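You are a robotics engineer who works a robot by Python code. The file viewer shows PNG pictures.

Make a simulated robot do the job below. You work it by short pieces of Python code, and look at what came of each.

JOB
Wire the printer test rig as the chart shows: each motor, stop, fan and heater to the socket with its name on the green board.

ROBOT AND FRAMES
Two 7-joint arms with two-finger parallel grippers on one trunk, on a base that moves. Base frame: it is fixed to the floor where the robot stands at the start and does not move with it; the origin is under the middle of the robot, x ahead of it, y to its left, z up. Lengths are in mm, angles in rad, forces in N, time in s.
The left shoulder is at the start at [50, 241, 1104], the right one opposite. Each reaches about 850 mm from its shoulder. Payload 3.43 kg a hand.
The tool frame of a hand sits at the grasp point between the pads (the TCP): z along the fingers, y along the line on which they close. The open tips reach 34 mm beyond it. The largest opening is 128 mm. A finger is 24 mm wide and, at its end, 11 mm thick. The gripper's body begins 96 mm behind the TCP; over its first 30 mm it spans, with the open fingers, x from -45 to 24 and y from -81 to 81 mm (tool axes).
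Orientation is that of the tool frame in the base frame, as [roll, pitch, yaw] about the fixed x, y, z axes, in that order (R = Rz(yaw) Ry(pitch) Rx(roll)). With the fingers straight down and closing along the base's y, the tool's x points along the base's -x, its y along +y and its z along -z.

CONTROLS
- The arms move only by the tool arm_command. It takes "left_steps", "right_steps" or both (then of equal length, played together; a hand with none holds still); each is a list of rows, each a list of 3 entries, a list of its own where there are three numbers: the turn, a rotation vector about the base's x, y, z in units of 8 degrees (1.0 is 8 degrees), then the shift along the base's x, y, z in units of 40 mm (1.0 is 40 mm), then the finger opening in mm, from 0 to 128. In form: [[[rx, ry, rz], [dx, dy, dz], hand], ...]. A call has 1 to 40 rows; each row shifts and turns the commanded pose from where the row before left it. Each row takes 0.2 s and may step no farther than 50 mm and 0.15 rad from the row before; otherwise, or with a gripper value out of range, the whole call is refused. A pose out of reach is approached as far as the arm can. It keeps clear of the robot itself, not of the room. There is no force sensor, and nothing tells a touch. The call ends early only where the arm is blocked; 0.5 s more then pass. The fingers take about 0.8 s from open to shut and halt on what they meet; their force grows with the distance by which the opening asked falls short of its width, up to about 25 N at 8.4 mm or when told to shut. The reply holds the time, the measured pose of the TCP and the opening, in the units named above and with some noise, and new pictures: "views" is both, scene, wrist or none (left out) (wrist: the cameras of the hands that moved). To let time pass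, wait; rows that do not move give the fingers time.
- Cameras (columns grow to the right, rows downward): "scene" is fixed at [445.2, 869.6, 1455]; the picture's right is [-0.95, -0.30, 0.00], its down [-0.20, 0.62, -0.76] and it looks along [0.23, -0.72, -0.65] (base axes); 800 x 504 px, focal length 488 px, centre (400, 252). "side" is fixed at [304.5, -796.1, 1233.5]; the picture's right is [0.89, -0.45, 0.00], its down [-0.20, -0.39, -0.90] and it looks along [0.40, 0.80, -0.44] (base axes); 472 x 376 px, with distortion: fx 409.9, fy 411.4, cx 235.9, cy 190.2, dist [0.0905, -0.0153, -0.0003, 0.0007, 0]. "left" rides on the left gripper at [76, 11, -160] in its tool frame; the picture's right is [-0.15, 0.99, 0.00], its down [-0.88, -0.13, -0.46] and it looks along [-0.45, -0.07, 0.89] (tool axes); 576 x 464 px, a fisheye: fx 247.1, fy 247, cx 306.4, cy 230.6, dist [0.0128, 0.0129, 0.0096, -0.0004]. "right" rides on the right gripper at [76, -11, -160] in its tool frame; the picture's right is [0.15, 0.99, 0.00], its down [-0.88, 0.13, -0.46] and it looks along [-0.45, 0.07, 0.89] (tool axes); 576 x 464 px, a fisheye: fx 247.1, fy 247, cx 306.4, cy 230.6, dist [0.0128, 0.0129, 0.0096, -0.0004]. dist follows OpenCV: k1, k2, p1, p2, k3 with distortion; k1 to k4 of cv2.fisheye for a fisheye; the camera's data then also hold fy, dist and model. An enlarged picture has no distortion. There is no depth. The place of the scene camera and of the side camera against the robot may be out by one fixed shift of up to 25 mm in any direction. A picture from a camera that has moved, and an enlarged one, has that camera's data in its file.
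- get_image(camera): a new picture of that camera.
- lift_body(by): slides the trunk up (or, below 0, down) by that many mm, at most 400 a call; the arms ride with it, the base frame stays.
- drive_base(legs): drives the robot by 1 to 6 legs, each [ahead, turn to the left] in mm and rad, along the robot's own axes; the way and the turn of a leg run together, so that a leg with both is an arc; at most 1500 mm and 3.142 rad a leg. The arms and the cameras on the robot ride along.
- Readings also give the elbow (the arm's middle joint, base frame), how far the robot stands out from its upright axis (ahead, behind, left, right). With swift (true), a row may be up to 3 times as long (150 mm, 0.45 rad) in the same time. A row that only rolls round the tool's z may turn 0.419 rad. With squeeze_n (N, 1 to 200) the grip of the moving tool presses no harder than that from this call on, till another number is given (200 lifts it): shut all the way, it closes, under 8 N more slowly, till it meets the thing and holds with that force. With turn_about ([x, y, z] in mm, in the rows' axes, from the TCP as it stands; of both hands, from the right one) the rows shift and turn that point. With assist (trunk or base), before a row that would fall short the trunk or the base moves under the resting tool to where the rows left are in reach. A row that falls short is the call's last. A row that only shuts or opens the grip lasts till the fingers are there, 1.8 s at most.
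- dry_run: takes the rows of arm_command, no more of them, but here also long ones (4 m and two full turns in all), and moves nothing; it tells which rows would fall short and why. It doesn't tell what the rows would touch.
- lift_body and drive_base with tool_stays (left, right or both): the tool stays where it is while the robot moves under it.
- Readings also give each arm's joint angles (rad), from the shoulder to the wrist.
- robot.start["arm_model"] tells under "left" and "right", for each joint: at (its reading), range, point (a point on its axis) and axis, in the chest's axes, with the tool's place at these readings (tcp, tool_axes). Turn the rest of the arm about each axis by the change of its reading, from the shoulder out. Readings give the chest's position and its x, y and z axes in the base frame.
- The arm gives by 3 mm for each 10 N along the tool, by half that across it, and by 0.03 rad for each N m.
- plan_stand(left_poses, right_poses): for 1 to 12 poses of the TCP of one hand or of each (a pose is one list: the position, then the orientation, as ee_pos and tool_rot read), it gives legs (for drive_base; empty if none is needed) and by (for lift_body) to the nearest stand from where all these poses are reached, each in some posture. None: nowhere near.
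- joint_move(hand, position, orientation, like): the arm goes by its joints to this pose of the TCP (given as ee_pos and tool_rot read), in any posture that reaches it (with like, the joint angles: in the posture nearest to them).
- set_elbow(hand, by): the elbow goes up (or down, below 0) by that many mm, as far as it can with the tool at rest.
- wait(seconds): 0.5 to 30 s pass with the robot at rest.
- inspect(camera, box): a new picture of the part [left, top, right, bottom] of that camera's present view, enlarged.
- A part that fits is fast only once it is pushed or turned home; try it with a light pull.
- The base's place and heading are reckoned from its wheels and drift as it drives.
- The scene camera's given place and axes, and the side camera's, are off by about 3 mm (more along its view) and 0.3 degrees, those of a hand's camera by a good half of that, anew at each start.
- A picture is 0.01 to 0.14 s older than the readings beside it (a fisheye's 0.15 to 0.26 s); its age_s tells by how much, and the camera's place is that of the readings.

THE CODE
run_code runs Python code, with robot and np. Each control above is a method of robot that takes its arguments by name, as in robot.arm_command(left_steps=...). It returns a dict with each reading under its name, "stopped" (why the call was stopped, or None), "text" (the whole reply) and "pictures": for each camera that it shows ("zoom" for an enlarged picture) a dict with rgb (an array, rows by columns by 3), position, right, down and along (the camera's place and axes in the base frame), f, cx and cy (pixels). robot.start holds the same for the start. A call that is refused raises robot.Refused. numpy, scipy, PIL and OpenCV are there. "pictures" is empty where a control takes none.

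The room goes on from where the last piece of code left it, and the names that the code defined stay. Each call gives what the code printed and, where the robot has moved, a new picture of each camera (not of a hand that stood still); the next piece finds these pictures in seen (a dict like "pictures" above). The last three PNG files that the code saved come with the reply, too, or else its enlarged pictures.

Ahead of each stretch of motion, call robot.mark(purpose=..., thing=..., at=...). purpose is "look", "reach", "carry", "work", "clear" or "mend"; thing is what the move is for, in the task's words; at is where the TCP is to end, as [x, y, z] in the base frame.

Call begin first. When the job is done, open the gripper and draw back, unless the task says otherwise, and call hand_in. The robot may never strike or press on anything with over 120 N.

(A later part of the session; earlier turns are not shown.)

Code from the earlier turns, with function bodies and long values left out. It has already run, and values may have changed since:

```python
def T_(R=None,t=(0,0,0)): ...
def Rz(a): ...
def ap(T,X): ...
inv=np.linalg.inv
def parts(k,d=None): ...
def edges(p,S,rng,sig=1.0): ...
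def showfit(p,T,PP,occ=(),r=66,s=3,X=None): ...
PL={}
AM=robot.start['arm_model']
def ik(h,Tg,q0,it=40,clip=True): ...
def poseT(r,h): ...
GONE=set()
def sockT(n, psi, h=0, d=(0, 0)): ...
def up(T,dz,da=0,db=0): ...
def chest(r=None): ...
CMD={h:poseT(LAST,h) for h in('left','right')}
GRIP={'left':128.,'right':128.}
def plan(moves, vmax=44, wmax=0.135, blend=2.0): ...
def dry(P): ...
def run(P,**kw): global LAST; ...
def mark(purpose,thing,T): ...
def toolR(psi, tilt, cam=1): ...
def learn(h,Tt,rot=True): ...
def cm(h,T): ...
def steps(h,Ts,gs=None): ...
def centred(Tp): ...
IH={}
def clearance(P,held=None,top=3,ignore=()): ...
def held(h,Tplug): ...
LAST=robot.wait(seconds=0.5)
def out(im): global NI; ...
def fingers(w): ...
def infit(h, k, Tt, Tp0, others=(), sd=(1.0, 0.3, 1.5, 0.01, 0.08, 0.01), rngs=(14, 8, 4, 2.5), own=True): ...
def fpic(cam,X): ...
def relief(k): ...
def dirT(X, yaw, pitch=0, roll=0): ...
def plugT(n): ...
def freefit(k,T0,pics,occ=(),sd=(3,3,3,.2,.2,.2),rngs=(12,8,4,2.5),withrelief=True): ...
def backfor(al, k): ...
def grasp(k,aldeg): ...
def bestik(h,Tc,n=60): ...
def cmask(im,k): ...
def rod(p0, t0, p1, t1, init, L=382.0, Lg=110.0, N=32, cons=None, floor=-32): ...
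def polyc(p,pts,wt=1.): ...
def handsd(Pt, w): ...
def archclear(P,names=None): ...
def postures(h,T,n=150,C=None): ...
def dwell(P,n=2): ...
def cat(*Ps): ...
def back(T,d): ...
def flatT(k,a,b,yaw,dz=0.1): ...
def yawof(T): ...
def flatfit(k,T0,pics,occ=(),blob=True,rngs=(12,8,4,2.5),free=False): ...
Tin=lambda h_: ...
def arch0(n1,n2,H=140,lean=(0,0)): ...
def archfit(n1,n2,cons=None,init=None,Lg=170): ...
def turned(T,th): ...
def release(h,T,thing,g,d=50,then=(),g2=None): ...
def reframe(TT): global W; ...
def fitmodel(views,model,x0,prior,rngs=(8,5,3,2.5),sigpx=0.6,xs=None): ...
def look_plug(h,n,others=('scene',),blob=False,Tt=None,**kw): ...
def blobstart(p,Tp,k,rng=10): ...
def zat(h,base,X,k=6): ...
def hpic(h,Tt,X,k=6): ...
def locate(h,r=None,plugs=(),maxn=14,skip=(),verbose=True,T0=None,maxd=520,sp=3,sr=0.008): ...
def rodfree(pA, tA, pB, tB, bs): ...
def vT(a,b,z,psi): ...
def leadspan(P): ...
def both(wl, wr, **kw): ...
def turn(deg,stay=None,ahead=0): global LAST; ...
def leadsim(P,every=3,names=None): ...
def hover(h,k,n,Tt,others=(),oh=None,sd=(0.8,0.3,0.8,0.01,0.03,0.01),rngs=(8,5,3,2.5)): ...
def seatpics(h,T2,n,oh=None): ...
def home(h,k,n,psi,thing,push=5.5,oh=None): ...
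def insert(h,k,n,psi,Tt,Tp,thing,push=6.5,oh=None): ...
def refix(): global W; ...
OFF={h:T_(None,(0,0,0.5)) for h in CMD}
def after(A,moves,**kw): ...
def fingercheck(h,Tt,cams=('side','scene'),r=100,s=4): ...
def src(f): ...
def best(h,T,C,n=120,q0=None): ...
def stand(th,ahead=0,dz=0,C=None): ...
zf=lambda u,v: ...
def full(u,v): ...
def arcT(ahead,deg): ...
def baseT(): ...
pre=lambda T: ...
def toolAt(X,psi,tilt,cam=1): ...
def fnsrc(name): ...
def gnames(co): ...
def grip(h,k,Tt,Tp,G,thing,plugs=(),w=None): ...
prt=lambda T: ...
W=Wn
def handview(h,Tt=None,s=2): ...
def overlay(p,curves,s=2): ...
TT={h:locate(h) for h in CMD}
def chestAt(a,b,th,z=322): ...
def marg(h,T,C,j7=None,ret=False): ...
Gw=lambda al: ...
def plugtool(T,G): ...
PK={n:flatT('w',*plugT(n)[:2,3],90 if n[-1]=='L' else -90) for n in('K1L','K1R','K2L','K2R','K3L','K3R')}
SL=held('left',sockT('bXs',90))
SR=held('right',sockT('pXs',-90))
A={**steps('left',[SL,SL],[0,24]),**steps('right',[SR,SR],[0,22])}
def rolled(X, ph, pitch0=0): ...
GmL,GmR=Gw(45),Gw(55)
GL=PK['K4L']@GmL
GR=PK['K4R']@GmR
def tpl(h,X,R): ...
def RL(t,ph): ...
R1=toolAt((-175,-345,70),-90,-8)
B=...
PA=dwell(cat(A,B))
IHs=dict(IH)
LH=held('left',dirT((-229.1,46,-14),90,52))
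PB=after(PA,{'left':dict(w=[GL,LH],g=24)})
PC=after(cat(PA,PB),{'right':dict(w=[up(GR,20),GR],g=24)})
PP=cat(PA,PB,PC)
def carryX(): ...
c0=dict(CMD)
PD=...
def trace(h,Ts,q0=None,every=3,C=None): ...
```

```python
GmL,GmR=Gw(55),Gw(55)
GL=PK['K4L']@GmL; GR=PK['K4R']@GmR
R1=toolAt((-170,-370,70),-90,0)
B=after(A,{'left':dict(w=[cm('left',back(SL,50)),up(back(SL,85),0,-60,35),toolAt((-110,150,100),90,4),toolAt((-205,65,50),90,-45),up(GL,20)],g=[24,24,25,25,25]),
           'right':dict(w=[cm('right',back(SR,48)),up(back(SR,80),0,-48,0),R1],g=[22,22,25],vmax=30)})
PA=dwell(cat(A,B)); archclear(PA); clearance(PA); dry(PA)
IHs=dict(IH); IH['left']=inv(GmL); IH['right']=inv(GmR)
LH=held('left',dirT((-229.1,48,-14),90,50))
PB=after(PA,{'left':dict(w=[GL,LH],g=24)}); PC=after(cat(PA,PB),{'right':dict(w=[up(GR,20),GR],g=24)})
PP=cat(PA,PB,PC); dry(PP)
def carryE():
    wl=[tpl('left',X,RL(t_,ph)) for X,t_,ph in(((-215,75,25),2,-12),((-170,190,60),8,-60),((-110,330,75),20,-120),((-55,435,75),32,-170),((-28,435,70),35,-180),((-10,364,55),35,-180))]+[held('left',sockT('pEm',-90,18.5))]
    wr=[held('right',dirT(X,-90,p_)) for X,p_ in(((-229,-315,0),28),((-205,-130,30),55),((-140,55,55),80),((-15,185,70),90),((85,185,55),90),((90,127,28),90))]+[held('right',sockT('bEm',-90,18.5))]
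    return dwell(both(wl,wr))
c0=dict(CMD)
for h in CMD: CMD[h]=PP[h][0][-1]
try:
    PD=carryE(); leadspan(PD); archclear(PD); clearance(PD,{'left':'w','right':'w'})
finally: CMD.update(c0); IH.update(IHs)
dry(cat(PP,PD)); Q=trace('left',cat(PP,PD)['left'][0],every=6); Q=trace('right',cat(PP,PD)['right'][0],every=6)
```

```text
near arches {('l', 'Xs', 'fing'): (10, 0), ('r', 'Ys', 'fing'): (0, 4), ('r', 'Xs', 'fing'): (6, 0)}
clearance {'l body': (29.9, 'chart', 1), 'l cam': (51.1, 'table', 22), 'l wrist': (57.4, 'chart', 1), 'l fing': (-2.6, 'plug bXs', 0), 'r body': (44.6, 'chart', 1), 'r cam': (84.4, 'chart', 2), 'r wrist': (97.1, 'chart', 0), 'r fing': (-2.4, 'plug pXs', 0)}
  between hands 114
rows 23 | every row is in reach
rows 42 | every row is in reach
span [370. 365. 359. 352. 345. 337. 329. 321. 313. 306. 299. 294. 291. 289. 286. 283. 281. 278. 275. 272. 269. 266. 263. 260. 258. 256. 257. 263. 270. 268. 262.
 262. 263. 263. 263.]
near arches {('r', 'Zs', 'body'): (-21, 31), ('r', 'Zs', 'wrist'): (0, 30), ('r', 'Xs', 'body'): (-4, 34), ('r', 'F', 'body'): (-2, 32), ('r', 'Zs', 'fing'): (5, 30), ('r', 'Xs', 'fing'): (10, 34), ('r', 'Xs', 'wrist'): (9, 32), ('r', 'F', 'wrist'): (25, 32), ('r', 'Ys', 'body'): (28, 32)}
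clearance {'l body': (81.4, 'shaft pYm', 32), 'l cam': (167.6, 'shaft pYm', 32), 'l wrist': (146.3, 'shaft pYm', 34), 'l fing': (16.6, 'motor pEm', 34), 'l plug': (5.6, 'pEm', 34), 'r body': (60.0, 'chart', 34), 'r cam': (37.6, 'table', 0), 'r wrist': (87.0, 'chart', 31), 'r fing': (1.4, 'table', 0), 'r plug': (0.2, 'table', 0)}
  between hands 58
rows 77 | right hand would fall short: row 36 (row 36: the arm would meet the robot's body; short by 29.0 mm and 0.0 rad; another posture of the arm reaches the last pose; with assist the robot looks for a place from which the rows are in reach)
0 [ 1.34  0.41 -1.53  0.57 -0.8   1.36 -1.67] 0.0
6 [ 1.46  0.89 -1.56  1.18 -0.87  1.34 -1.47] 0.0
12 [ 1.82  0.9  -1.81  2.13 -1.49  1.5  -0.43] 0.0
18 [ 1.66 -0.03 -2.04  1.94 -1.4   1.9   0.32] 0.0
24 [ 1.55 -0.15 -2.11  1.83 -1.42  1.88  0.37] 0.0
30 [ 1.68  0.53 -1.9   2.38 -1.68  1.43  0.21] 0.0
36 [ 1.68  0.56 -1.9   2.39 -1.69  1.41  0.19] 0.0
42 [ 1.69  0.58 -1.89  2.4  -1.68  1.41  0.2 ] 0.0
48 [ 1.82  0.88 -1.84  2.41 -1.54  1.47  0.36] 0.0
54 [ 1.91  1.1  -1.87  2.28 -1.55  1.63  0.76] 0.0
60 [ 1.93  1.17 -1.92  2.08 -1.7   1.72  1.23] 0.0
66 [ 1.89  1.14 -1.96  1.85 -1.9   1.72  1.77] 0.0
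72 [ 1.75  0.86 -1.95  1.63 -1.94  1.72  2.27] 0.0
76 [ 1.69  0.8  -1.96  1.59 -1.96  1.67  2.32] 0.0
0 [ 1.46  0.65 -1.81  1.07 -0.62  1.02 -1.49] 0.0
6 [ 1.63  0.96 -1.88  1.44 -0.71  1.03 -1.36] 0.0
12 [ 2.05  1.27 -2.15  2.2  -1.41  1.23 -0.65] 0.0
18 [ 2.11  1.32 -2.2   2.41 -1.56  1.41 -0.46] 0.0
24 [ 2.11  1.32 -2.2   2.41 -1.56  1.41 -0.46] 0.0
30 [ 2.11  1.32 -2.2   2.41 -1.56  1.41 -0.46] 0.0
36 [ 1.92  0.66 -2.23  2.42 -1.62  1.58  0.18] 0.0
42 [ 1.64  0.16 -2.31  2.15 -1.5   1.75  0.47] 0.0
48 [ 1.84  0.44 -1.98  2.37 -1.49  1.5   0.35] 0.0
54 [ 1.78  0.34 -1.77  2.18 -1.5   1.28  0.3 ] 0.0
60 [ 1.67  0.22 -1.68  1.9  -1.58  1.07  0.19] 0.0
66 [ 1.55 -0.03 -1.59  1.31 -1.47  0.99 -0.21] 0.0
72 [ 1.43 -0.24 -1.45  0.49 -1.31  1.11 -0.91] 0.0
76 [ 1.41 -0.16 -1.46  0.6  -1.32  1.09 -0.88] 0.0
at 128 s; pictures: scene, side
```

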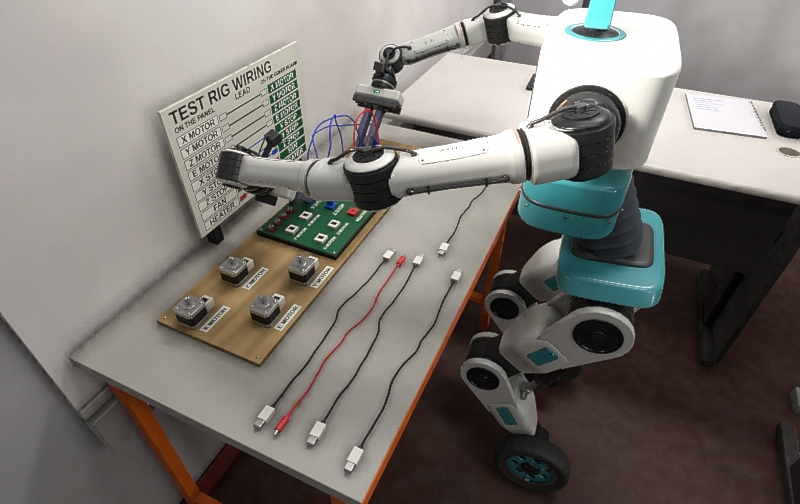

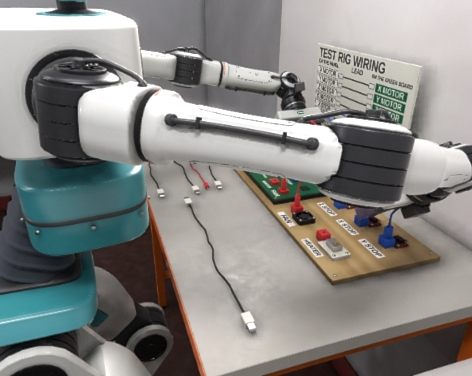

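```python
IHs=dict(IH); IH['left']=inv(GmL); IH['right']=inv(GmR)
def carryE(bb=155):
    wl=[tpl('left',X,RL(t_,ph)) for X,t_,ph in(((-215,75,25),2,-12),((-170,190,60),8,-60),((-110,330,75),20,-120),((-55,420,75),32,-170),((-30,412,68),35,-180),((-10,362,52),35,-180))]+[held('left',sockT('pEm',-90,18.5))]
    wr=[held('right',dirT(X,-90,p_)) for X,p_ in(((-229,-315,0),28),((-205,-130,30),55),((-140,55,55),80),((-15,bb+10,72),90),((84,bb,62),90),((90,122,28),90))]+[held('right',sockT('bEm',-90,18.5))]
    return dwell(both(wl,wr))
c0=dict(CMD)
for bb in (160,145):
    for h in CMD: CMD[h]=PP[h][0][-1]
    try:
        PD=carryE(bb); archclear(PD); clearance(PD,{'left':'w','right':'w'})
    finally: CMD.update(c0)
    dry(cat(PP,PD))
IH.update(IHs)
```

```text
near arches {('r', 'Zs', 'body'): (-21, 30), ('r', 'Zs', 'fing'): (5, 29), ('r', 'Zs', 'wrist'): (0, 29), ('r', 'Xs', 'body'): (-4, 33), ('r', 'F', 'body'): (-2, 31), ('r', 'Xs', 'fing'): (10, 33), ('r', 'Xs', 'wrist'): (9, 31), ('r', 'F', 'wrist'): (25, 31), ('r', 'Ys', 'body'): (28, 31)}
clearance {'l body': (81.4, 'shaft pYm', 31), 'l cam': (167.6, 'shaft pYm', 31), 'l wrist': (146.3, 'shaft pYm', 33), 'l fing': (16.6, 'motor pEm', 33), 'l plug': (5.6, 'pEm', 33), 'r body': (60.0, 'chart', 33), 'r cam': (37.8, 'table', 0), 'r wrist': (87.0, 'chart', 30), 'r fing': (1.5, 'table', 0), 'r plug': (0.2, 'table', 0)}
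  between hands 57
rows 76 | every row is in reach
near arches {('r', 'Zs', 'body'): (-21, 30), ('r', 'F', 'body'): (-2, 31), ('r', 'Zs', 'wrist'): (0, 29), ('r', 'Zs', 'fing'): (3, 29), ('r', 'Xs', 'body'): (-4, 33), ('r', 'Xs', 'fing'): (10, 33), ('r', 'Xs', 'wrist'): (9, 31), ('r', 'F', 'wrist'): (25, 31), ('r', 'Ys', 'body'): (28, 31)}
clearance {'l body': (81.4, 'shaft pYm', 31), 'l cam': (167.6, 'shaft pYm', 31), 'l wrist': (146.3, 'shaft pYm', 33), 'l fing': (16.6, 'motor pEm', 33), 'l plug': (5.6, 'pEm', 33), 'r body': (60.0, 'chart', 33), 'r cam': (37.8, 'table', 0), 'r wrist': (87.0, 'chart', 30), 'r fing': (1.5, 'table', 0), 'r plug': (0.2, 'table', 0)}
  between hands 57
rows 76 | every row is in reach
at 128 s; pictures: scene, side
```

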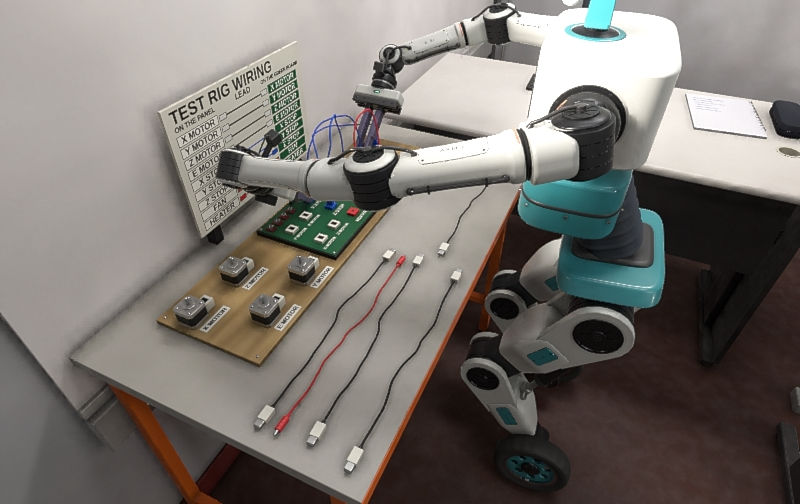

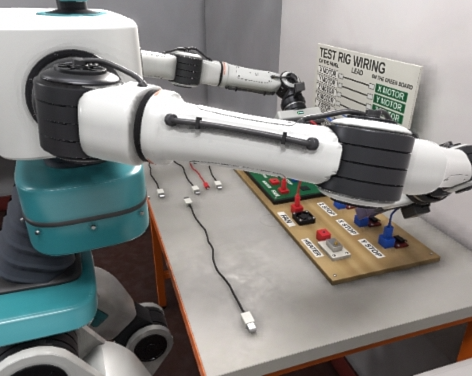

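```python
n0=8
mark('clear','blue lead of the X STOP',R1)
run({h:(T[:n0],g[:n0]) for h,(T,g) in PA.items()}) if False else None
mark('reach','left plug of the black lead for the E MOTOR',GL)
run(PA)
Tt,Tp=look_plug('left','K4L',others=('scene',),plugs=['K1R','R1R','K2R','K3R'])
```

```text
left t 133.5 rig [-229.3   37.    15.9] err [-0.1  1.  -0.1] 0.32deg w 24.6 q [ 1.66 -0.26 -2.2   1.79 -1.29  1.82  0.34] elbow [-153.   68.  335.] chest z 1106.5
right t 133.5 rig [-169.2 -369.5   67.7] err [ 0.9  0.4 -2.3] 0.41deg w 24.9 q [ 2.04  1.32 -2.15  2.41 -1.59  1.41 -0.45] elbow [-316. -627.  353.] chest z 1106.5
left located by K1R(0) R1R(1) K3R(0) 
  sd [0.92 0.82 0.81]  tool-vs-reading [ 0.78 -1.11 -0.1 ] [-0.   -0.19  0.04]
plug at [-228.99   71.91  -28.31] yaw 90.2 pitch 0.3 roll -0.0
moved by [ 0.15  0.11 -0.1 ]
at 134 s; pictures: scene, right, left, side, o056.png
```

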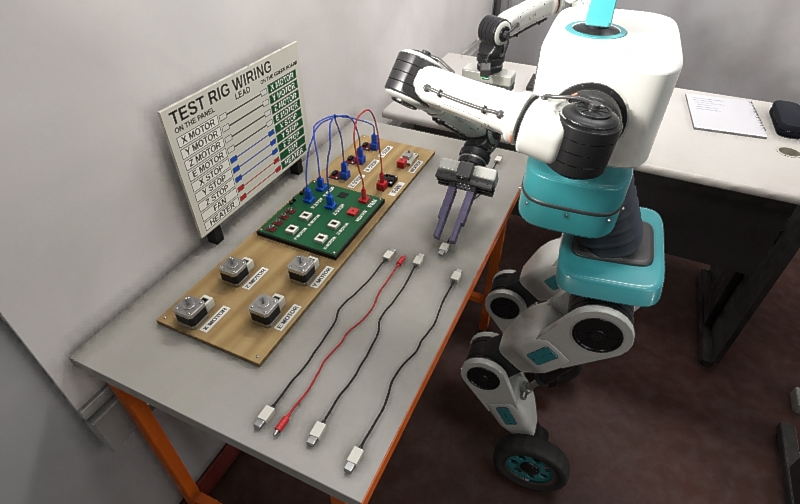

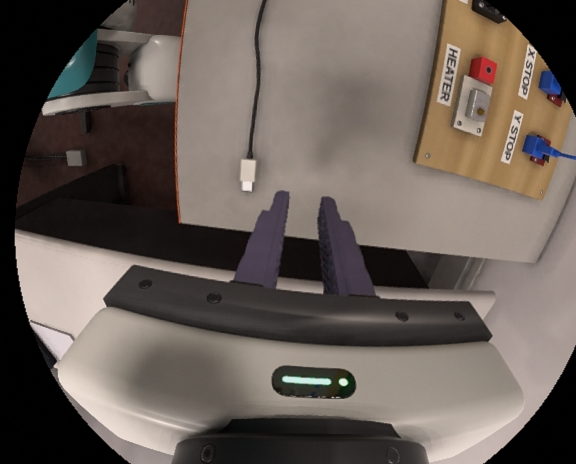

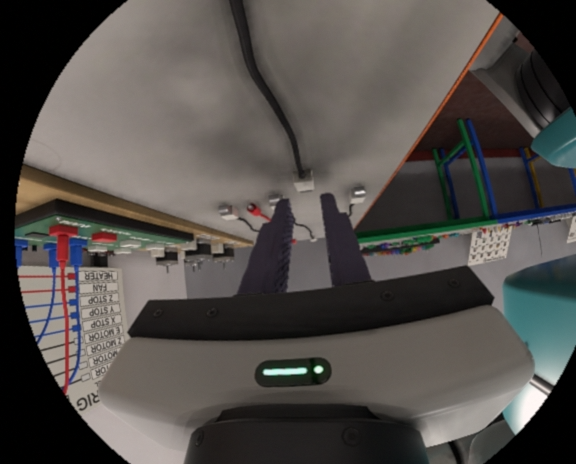

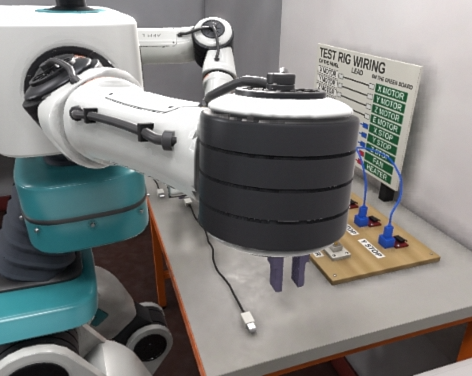

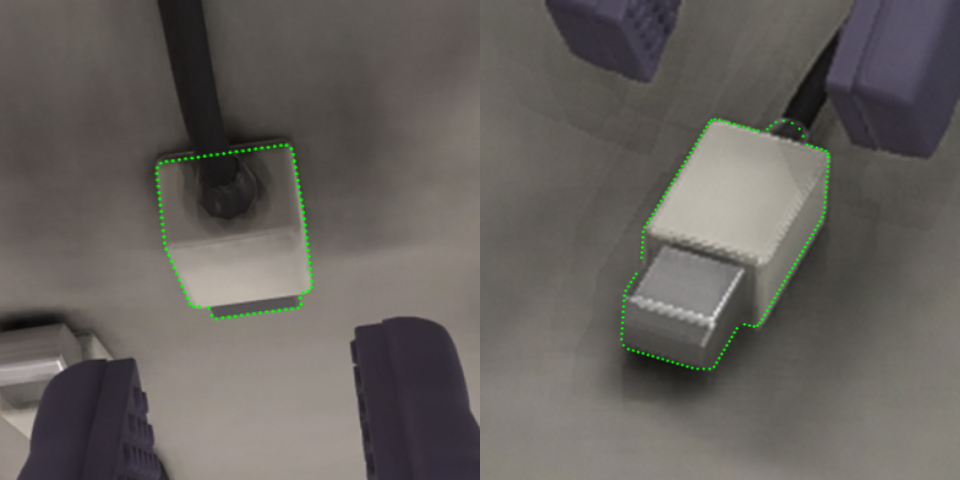

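```python
Tp=flatT('w',Tp[0,3],Tp[1,3],yawof(Tp),0.3)
TT['left']=grip('left','w',Tt,Tp,GmL,'left plug of the black lead for the E MOTOR',plugs=['K1R','R1R','K2R','K3R']); GONE.add('K4L')
fingercheck('left',TT['left'],cams=('scene',),r=60,s=6)
```

```text
left offset [-0.58  0.16  0.23] [-0.06  0.51 -0.02]
left t 135.2 rig [-228.1   38.7   -3.8] err [ 1.6  2.1 -0.3] 0.29deg w 15.2 q [ 1.61 -0.27 -2.24  1.75 -1.32  1.8   0.32] elbow [-153.   68.  320.] chest z 1106.5
left located by K1R(1) R1R(0) K3R(0) 
  sd [0.47 0.65 0.43]  tool-vs-reading [-0.44 -2.14 -1.62] [ 0.17 -0.17  0.17]
tool - wanted [ 0.3   0.37 -1.66]
in hand: change [-0.02  0.01 -0.3 ] [-0.02 -0.44  0.01] sd [0.16 0.14 0.55 0.47 0.29 0.46]
vs nominal [ 1.55  0.02 -0.65]
at 135 s; pictures: scene, left, side, o057.png, o058.png
```

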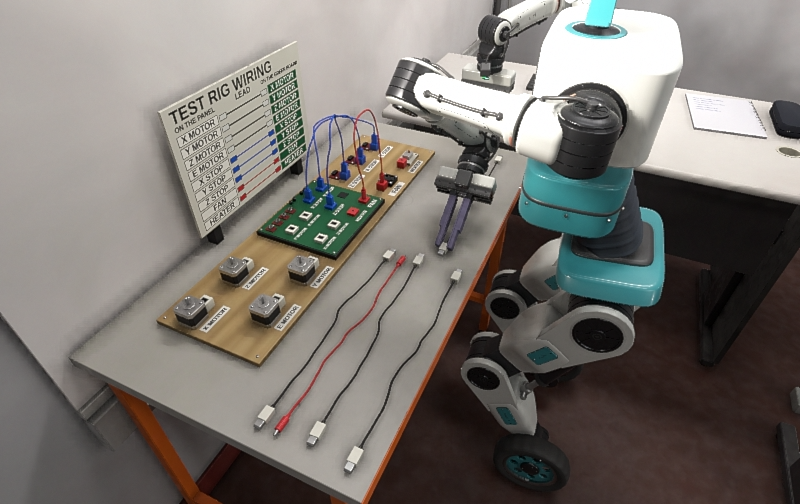

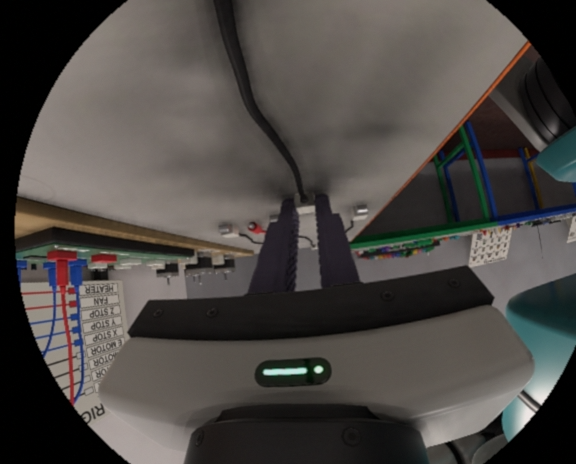

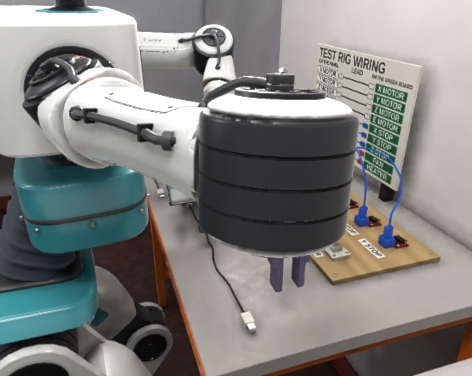

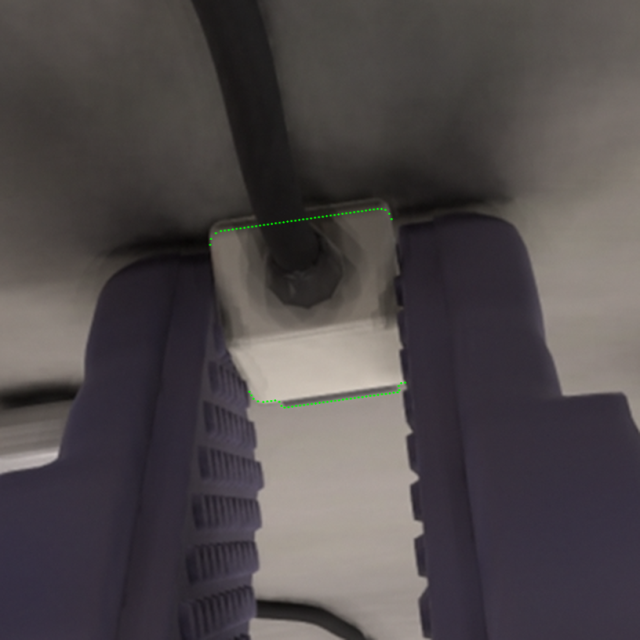

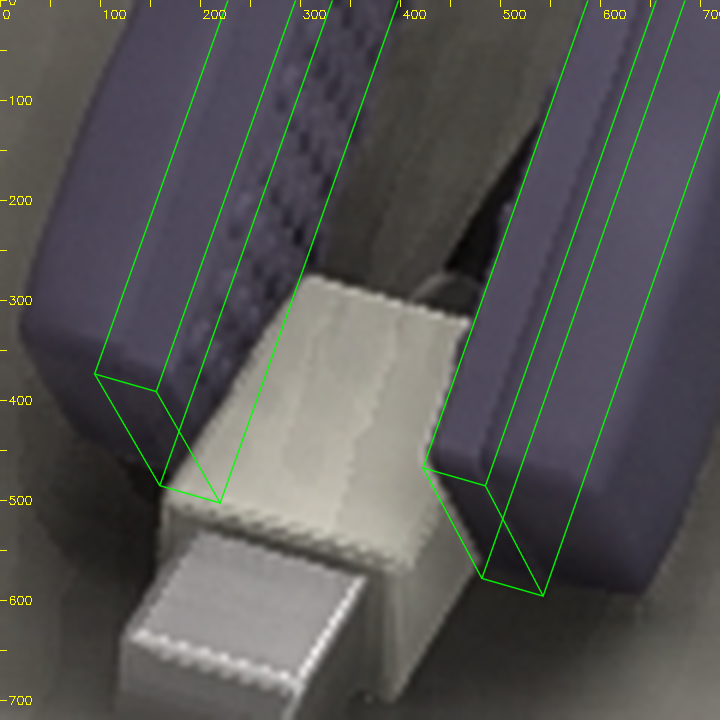

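```python
learn('left',TT['left'])
LH=held('left',dirT((-229.1,48,-12),90,50)); Lm_=held('left',dirT((-229.1,64,-18),90,20))
P=dwell(plan({'left':dict(w=[cm('left',Lm_),cm('left',LH)]),'right':dict(w=[up(GR,20)],g=25,delay=1)})); clearance(P,{'left':'w'}); t=dry(P); assert 'every row' in t
mark('reach','right plug of the black lead for the E MOTOR',GR)
run(P)
Tt,Tp=look_plug('right','K4R',others=('side',))
```

```text
left offset [-0.88 -0.2   1.88] [-0.    0.33  0.02]
clearance {'l body': (67.7, 'table', 0), 'l cam': (36.4, 'table', 0), 'l wrist': (93.3, 'table', 0), 'l fing': (0.5, 'table', 0), 'l plug': (0.9, 'table', 0), 'r body': (83.8, 'table', 10), 'r cam': (49.7, 'table', 12), 'r wrist': (106.6, 'table', 12), 'r fing': (19.3, 'table', 10)}
  between hands 44
rows 13 | every row is in reach
left t 138.1 rig [-229.3   43.7   31.3] err [ 0.8  1.2 -0.2] 0.12deg w 15.2 q [ 1.82  0.5  -2.03  2.38 -1.64  1.28  0.2 ] elbow [-188.  296.  381.] chest z 1105.4
right t 138.1 rig [-230.4 -334.7   15.6] err [-0.8  1.4 -0.4] 0.41deg w 24.9 q [ 1.61  0.19 -2.26  2.16 -1.49  1.84  0.48] elbow [-114. -359.  323.] chest z 1105.4
right located by  
  sd [3. 3. 3.]  tool-vs-reading [0. 0. 0.] [0. 0. 0.]
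plug at [-230.02 -371.42  -28.93] yaw -90.0 pitch 1.6 roll 0.0
moved by [-0.59  0.31 -0.75]
at 138 s; pictures: scene, right, left, side, o059.png
```

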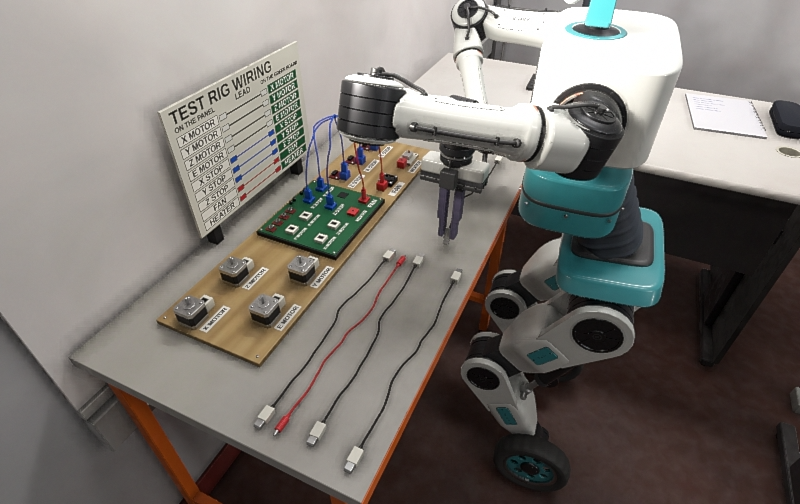

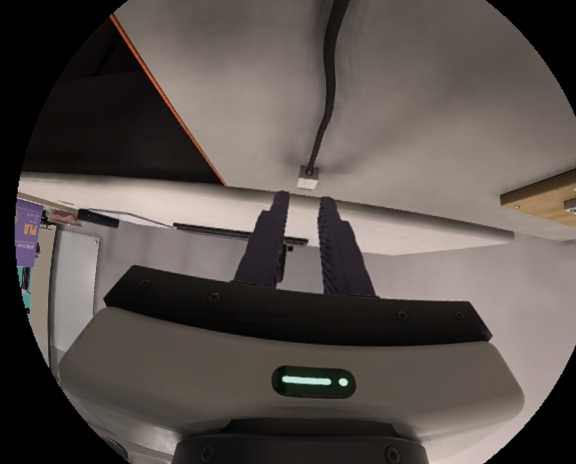

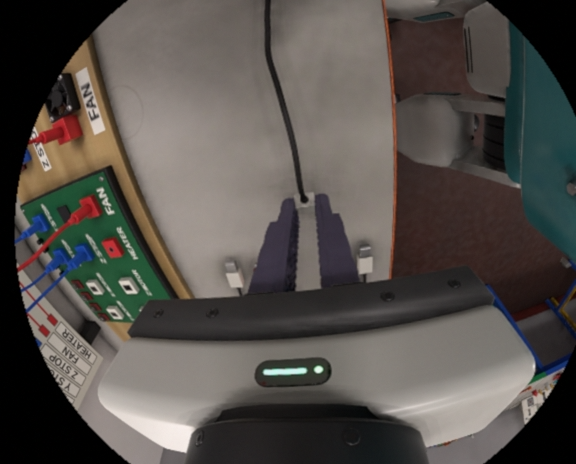

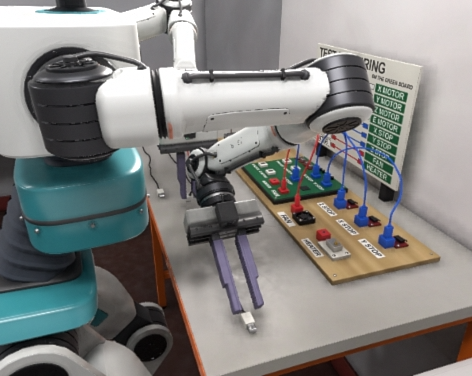

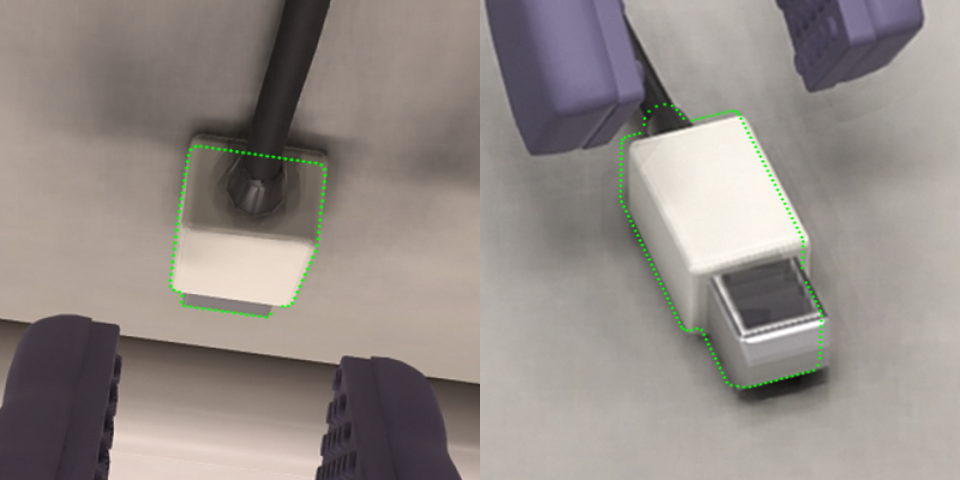

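```python
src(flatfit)
X=ap(plugT('K4R'),(0,0,-8)); occ=[ap(Tt,o) for o in fingers(LAST['right_gripper_width'])]
Tp=flatfit('w',plugT('K4R'),[fpic('side',X)],occ,blob=False,rngs=(6,3,2.5)); i1=flatfit.ims[0]
PL['K4R']=('w',-1,flatT('w',Tp[0,3],Tp[1,3],yawof(Tp),0.3))
Tt=locate('right',plugs=['K4R'],sp=1.2,sr=0.003)
Tt2,Tp=look_plug('right','K4R',others=('side',),Tt=Tt)
fingercheck('right',Tt,cams=('side',),r=60,s=6)
```

```text
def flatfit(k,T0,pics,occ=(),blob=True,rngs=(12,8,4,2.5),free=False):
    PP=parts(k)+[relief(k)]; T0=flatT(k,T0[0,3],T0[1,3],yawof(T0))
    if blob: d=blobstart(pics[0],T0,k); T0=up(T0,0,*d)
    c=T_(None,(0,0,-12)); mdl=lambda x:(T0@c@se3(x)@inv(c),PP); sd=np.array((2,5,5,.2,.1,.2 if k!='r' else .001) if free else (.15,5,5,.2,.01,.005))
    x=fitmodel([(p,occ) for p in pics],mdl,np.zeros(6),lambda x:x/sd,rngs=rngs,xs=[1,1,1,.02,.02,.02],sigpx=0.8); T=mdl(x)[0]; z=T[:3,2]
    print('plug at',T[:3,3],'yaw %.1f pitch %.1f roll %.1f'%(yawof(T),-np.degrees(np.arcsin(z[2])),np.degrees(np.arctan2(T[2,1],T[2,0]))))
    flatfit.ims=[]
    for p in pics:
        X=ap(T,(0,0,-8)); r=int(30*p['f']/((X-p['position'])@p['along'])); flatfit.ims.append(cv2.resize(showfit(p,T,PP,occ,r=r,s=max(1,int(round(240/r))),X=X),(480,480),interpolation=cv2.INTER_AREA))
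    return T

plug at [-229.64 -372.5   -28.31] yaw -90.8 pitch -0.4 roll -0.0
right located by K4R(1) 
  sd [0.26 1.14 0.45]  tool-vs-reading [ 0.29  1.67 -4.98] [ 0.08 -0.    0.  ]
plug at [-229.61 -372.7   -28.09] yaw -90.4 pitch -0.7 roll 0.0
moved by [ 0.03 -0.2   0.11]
at 138 s; pictures: o060.png, o061.png
```

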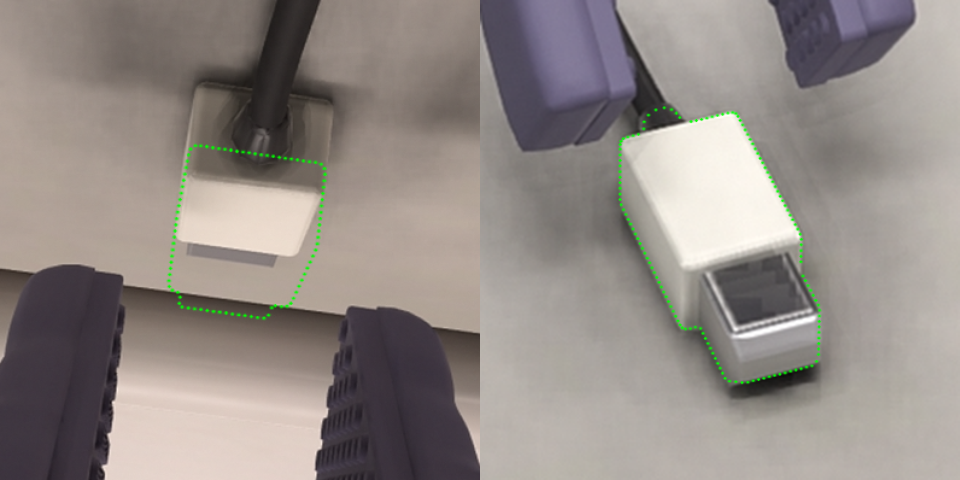

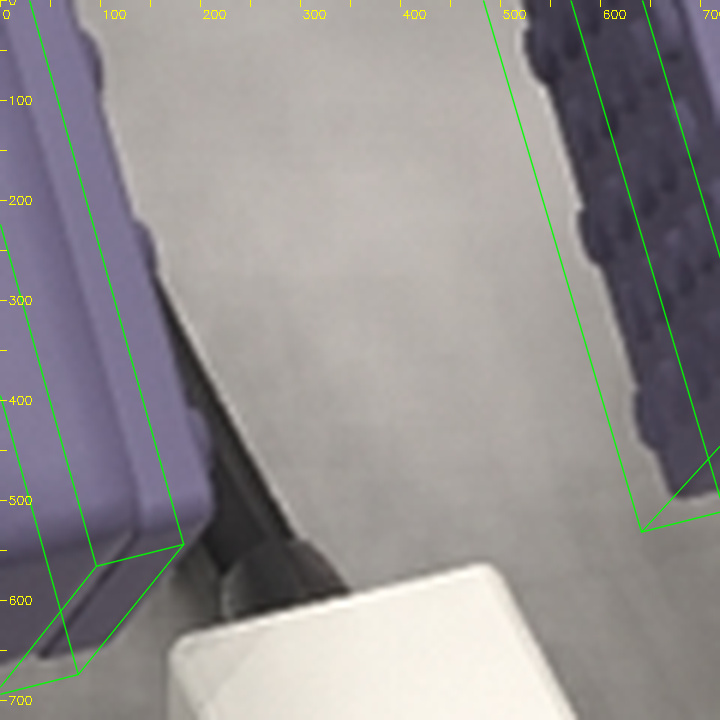

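```python
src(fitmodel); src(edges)
def fixtool(h,Tt0,Tp,k,sd=(1.2,1.2,1.2),rngs=(12,8,4,2.5),x0=(0,0,0)):
    X=ap(Tp,(0,0,-8)); p=hpic(h,Tt0,X); occ=[ap(Tt0,o) for o in fingers(LAST[h+'_gripper_width'])]; PP=parts(k)+[relief(k)]
    x=fitmodel([(p,occ)],lambda x:(T_(None,x)@Tp,PP),np.array(x0,float),lambda x:x/np.array(sd),rngs=rngs,sigpx=0.8)
    T=T_(None,x)@Tp; r=int(30*p['f']/((X-p['position'])@p['along'])); out(showfit(p,T,PP,occ,r=r,s=max(1,int(round(300/r))),X=X)); print('tool shift',-x)
    return T_(None,-x)@Tt0
Tp=plugT('K4R'); Tt=fixtool('right',inv(W)@poseT(LAST,'right'),Tp,'w')
fingercheck('right',Tt,cams=('side',),r=90,s=4)
```

```text
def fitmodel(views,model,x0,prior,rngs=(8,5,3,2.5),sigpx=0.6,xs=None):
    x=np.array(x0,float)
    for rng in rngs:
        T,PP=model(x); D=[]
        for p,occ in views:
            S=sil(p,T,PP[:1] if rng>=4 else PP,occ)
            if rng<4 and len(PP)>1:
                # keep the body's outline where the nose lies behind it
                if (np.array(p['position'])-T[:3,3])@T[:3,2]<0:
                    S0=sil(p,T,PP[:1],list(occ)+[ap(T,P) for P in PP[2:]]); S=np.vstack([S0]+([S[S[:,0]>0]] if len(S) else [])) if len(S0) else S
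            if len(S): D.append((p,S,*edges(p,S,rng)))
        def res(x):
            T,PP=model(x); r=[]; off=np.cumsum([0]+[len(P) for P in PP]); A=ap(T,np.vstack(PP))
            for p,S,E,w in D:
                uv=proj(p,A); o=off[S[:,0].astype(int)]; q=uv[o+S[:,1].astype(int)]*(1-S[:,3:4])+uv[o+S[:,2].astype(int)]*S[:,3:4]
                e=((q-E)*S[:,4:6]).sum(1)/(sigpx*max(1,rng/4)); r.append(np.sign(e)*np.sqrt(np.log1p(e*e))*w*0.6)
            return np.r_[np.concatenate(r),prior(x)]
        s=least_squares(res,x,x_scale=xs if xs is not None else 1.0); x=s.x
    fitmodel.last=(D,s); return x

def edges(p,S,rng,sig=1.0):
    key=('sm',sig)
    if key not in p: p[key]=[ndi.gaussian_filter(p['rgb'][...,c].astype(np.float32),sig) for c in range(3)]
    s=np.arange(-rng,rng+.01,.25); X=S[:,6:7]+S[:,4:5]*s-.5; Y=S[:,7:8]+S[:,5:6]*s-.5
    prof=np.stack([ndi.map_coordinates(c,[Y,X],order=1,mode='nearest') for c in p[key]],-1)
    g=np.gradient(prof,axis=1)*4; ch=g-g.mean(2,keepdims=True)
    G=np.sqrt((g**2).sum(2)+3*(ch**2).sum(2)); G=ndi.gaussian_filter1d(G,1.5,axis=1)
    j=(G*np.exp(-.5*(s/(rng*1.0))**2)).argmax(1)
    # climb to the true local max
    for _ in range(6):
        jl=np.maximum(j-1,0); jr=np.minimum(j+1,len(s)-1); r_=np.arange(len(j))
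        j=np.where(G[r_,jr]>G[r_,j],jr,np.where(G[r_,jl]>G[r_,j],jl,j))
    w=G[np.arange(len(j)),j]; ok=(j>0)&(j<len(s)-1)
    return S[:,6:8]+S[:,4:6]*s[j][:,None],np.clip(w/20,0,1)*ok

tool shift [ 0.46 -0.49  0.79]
at 138 s; pictures: o062.png, o063.png
```

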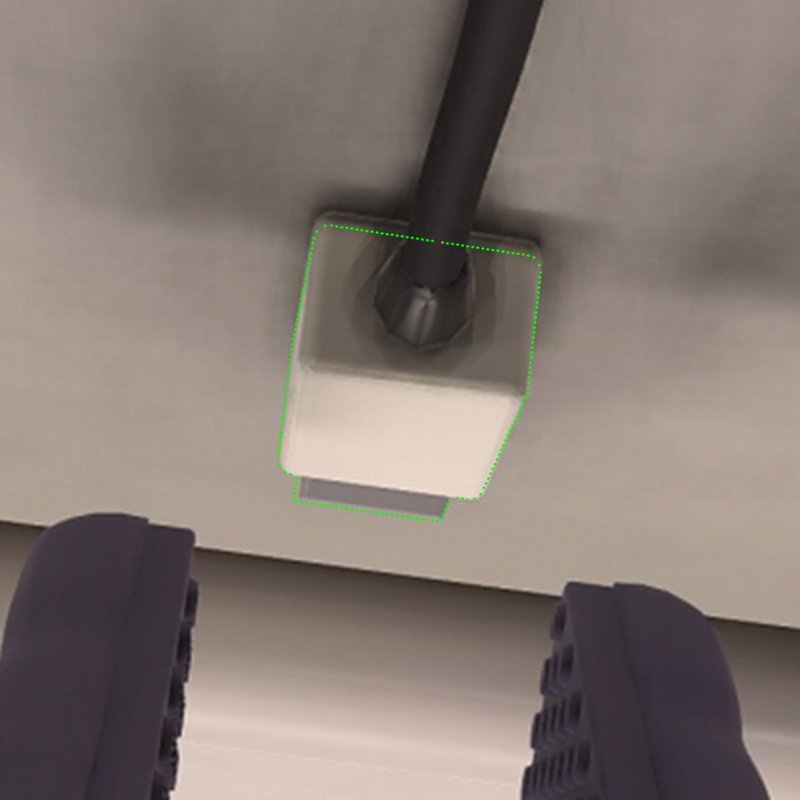

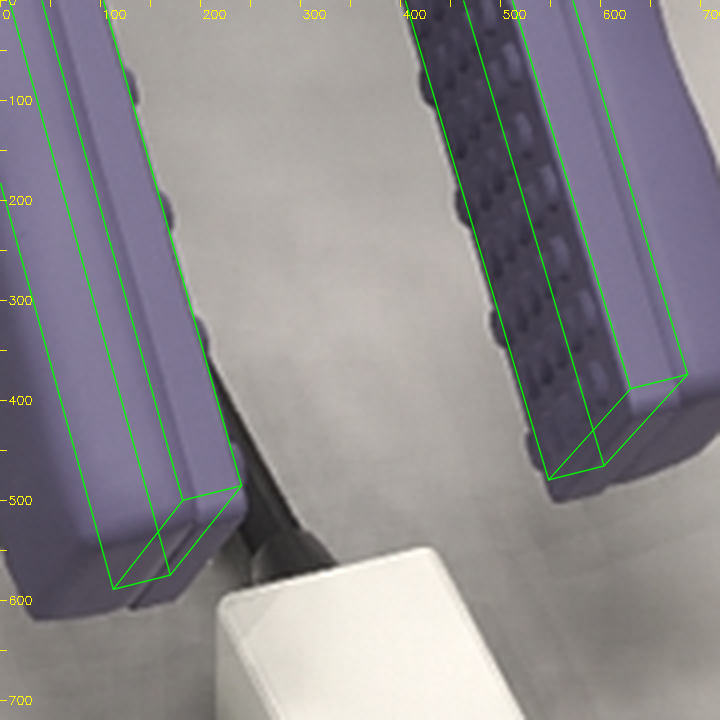

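```python
Tt=T_(None,(0.46,-1.8,0.45))@inv(W)@poseT(LAST,'right')
def grip2(h,k,Tt,Tp,G,thing,w=None):
    learn(h,Tt); Tg=Tp@G; w=GRIP[h] if w is None else w; d=Tt[2,3]-Tg[2,3]; mark('reach',thing,Tg)
    run(steps(h,[up(Tg,d*.6),up(Tg,d*.3),up(Tg,d*.08),Tg,Tg,Tg],[w,w,w,w,w,0]) if w!=GRIP[h] else steps(h,[up(Tg,d*.45),up(Tg,d*.12),Tg,Tg,Tg],[w,w,w,w,0]))
    IH[h]=infit(h,k,Tg,centred(inv(G)),sd=(0.9,0.5,0.9,0.01,0.015,0.01),rngs=(8,5,3,2.5)); print('vs nominal',(G@IH[h])[:3,3]); out(infit.ims[0]); return Tp@inv(IH[h])
Tp=flatT('w',Tp[0,3],Tp[1,3],-90.4,0.5)
TT['right']=grip2('right','w',Tt,Tp,GmR,'right plug of the black lead for the E MOTOR'); GONE.add('K4R')
fingercheck('right',TT['right'],cams=('side',),r=90,s=4)
```

```text
right offset [ 0.5   0.5  -0.02] [ 0.    0.12 -0.39]
right t 139.8 rig [-229.5 -335.8   -3.3] err [-0.6  0.6  0.3] 0.25deg w 14.8 q [ 1.57  0.18 -2.29  2.12 -1.52  1.82  0.48] elbow [-114. -358.  306.] chest z 1105.4
in hand: change [ 0.37  0.03 -0.06] [ 0.03  0.31 -0.1 ] sd [0.22 0.1  0.77 0.44 0.37 0.42]
vs nominal [ 0.45  0.03 -0.06]
at 140 s; pictures: scene, right, side, o064.png, o065.png
```

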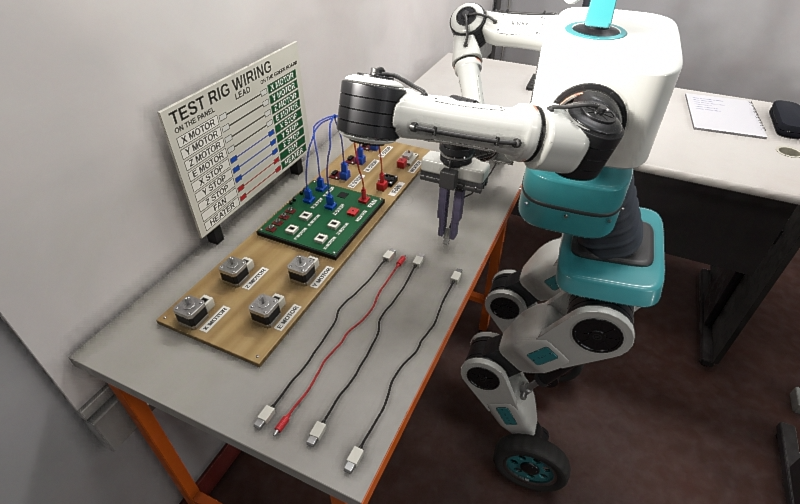

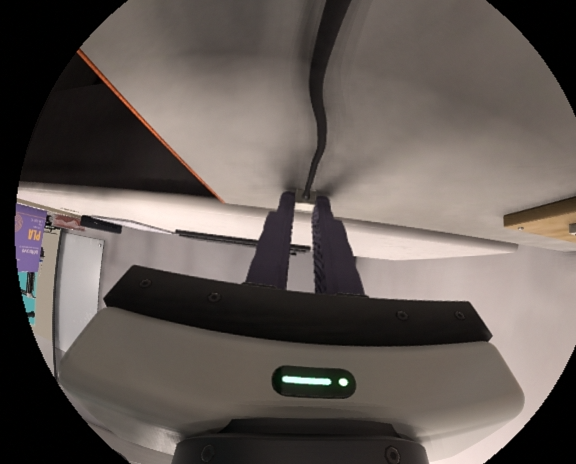

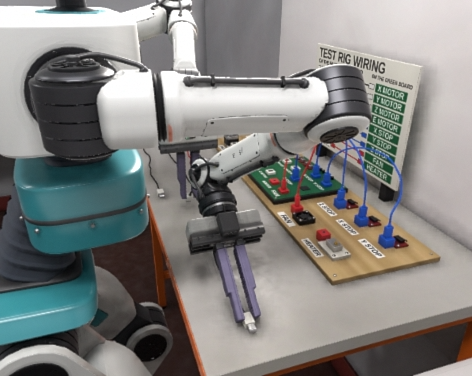

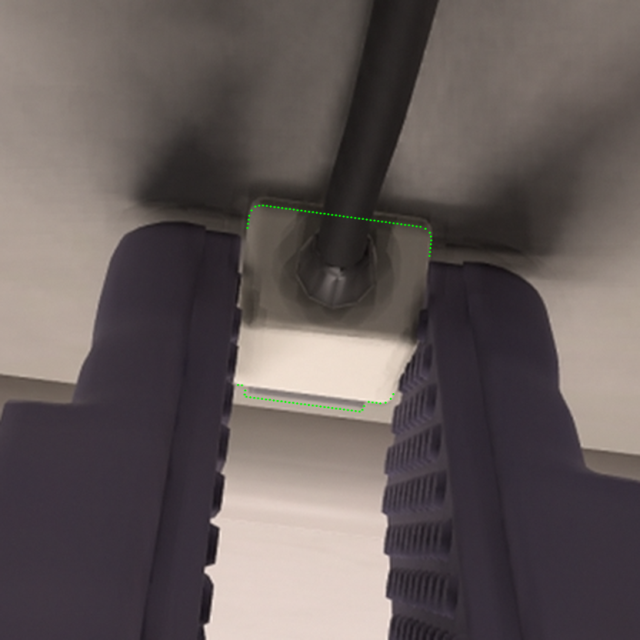

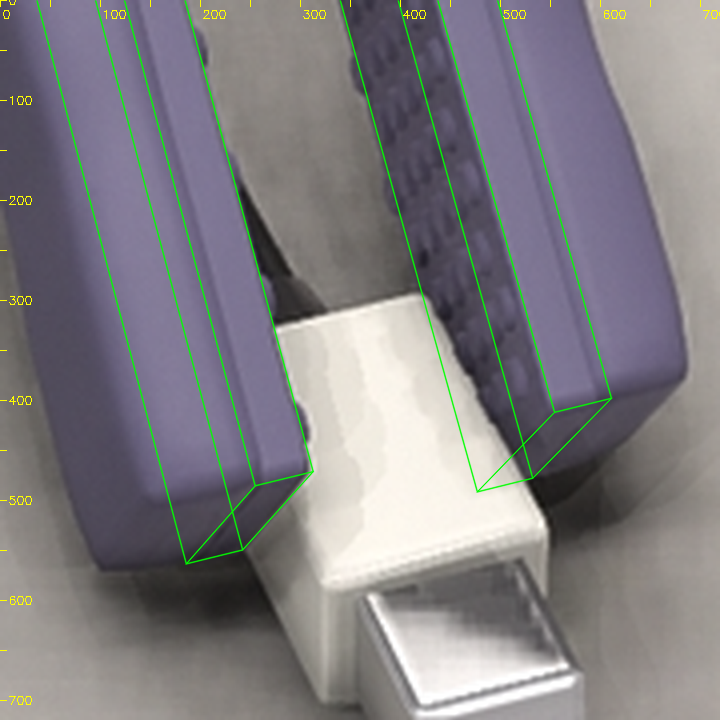

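```python
for h in CMD: OFF[h]=T_(None,(0,1.0,0.8))
wl=[tpl('left',X,RL(t_,ph)) for X,t_,ph in(((-215,75,25),2,-12),((-170,190,60),8,-60),((-110,330,75),20,-120),((-55,420,75),32,-170),((-28,408,66),35,-180))]
wr=[held('right',dirT(X,-90,p_)) for X,p_ in(((-229,-315,0),28),((-205,-130,30),55),((-140,55,55),80),((-15,170,72),90),((86,158,60),90))]
P=dwell(both(wl,wr),1); leadspan(P); archclear(P); clearance(P,{'left':'w','right':'w'}); t=dry(P); assert 'every row' in t
mark('carry','black lead to the E MOTOR sockets',held('right',sockT('bEm',-90,18.5)))
run(P)
```

```text
span [370. 366. 359. 353. 346. 337. 329. 321. 313. 306. 299. 294. 291. 289. 286. 283. 281. 278. 275. 272. 268. 265. 262. 259. 257. 255. 257. 264. 272. 275. 275.]
near arches {('r', 'Zs', 'body'): (5, 29), ('r', 'Zs', 'wrist'): (22, 30)}
clearance {'l body': (130.7, 'shaft pYm', 30), 'l cam': (202.1, 'table', 0), 'l wrist': (179.3, 'shaft pYm', 30), 'l fing': (30.7, 'shaft pEm', 29), 'l plug': (13.7, 'table', 0), 'r body': (64.0, 'chart', 29), 'r cam': (38.8, 'table', 0), 'r wrist': (91.1, 'chart', 30), 'r fing': (2.5, 'table', 0), 'r plug': (1.7, 'table', 0)}
  between hands 58
rows 31 | right hand would fall short: row 30 (row 30: the arm would meet the robot's body; short by 9.0 mm and 0.0 rad; no clear posture reaches the last pose from here; it does with the base 100.0 mm ahead and 0.0 to the left; it does with the tool turned by [0.157, -0.175, -0.105] rad about the base axes; with assist the robot looks for a place from which the rows are in reach)
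Traceback (most recent call last):
  File "code135", line 4, in <module>
    P=dwell(both(wl,wr),1); leadspan(P); archclear(P); clearance(P,{'left':'w','right':'w'}); t=dry(P); assert 'every row' in t
                                                                                                               ^^^^^^^^^^^^^^^^
AssertionError
at 140 s; pictures: scene, side
```

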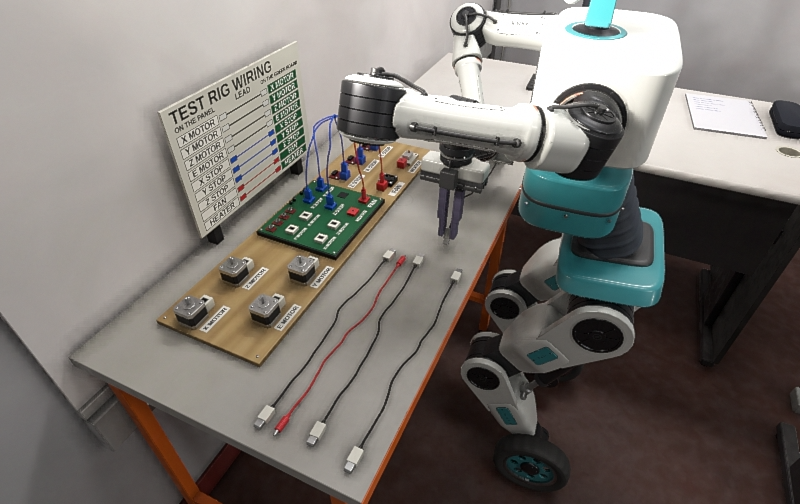

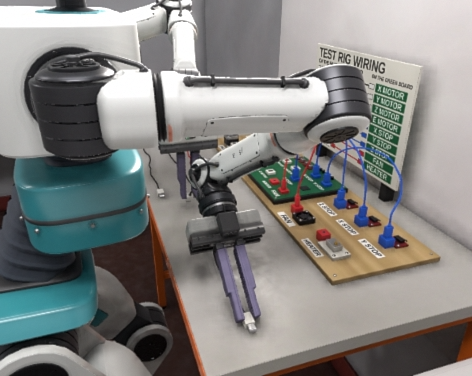

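```python
for X in [(86,140,62),(90,146,62),(90,135,90)]:
    wr[-1]=held('right',dirT(X,-90,90)); P=dwell(both(wl,wr),1); print(X); archclear(P); dry(P)
S_=held('right',sockT('bEm',-90))
wr[-1]=held('right',dirT((86,140,62),-90,90)); P=dwell(both(wl,wr),1)
P2=after(P,{'right':dict(w=[held('right',vT(90,120,26,-90)),S_,back(S_,40),up(back(S_,40),70,0,10)])}); dry(cat(P,P2))
```

```text
(86, 140, 62)
near arches {('r', 'Zs', 'body'): (-4, 30), ('r', 'Zs', 'fing'): (24, 29), ('r', 'Zs', 'wrist'): (20, 29), ('r', 'Xs', 'body'): (29, 30)}
rows 31 | every row is in reach
(90, 146, 62)
near arches {('r', 'Zs', 'body'): (0, 29), ('r', 'Zs', 'wrist'): (21, 31), ('r', 'Zs', 'fing'): (29, 30)}
rows 32 | every row is in reach
(90, 135, 90)
near arches {('r', 'Zs', 'body'): (16, 28)}
rows 32 | every row is in reach
rows 38 | every row is in reach
at 140 s; pictures: scene, side
```

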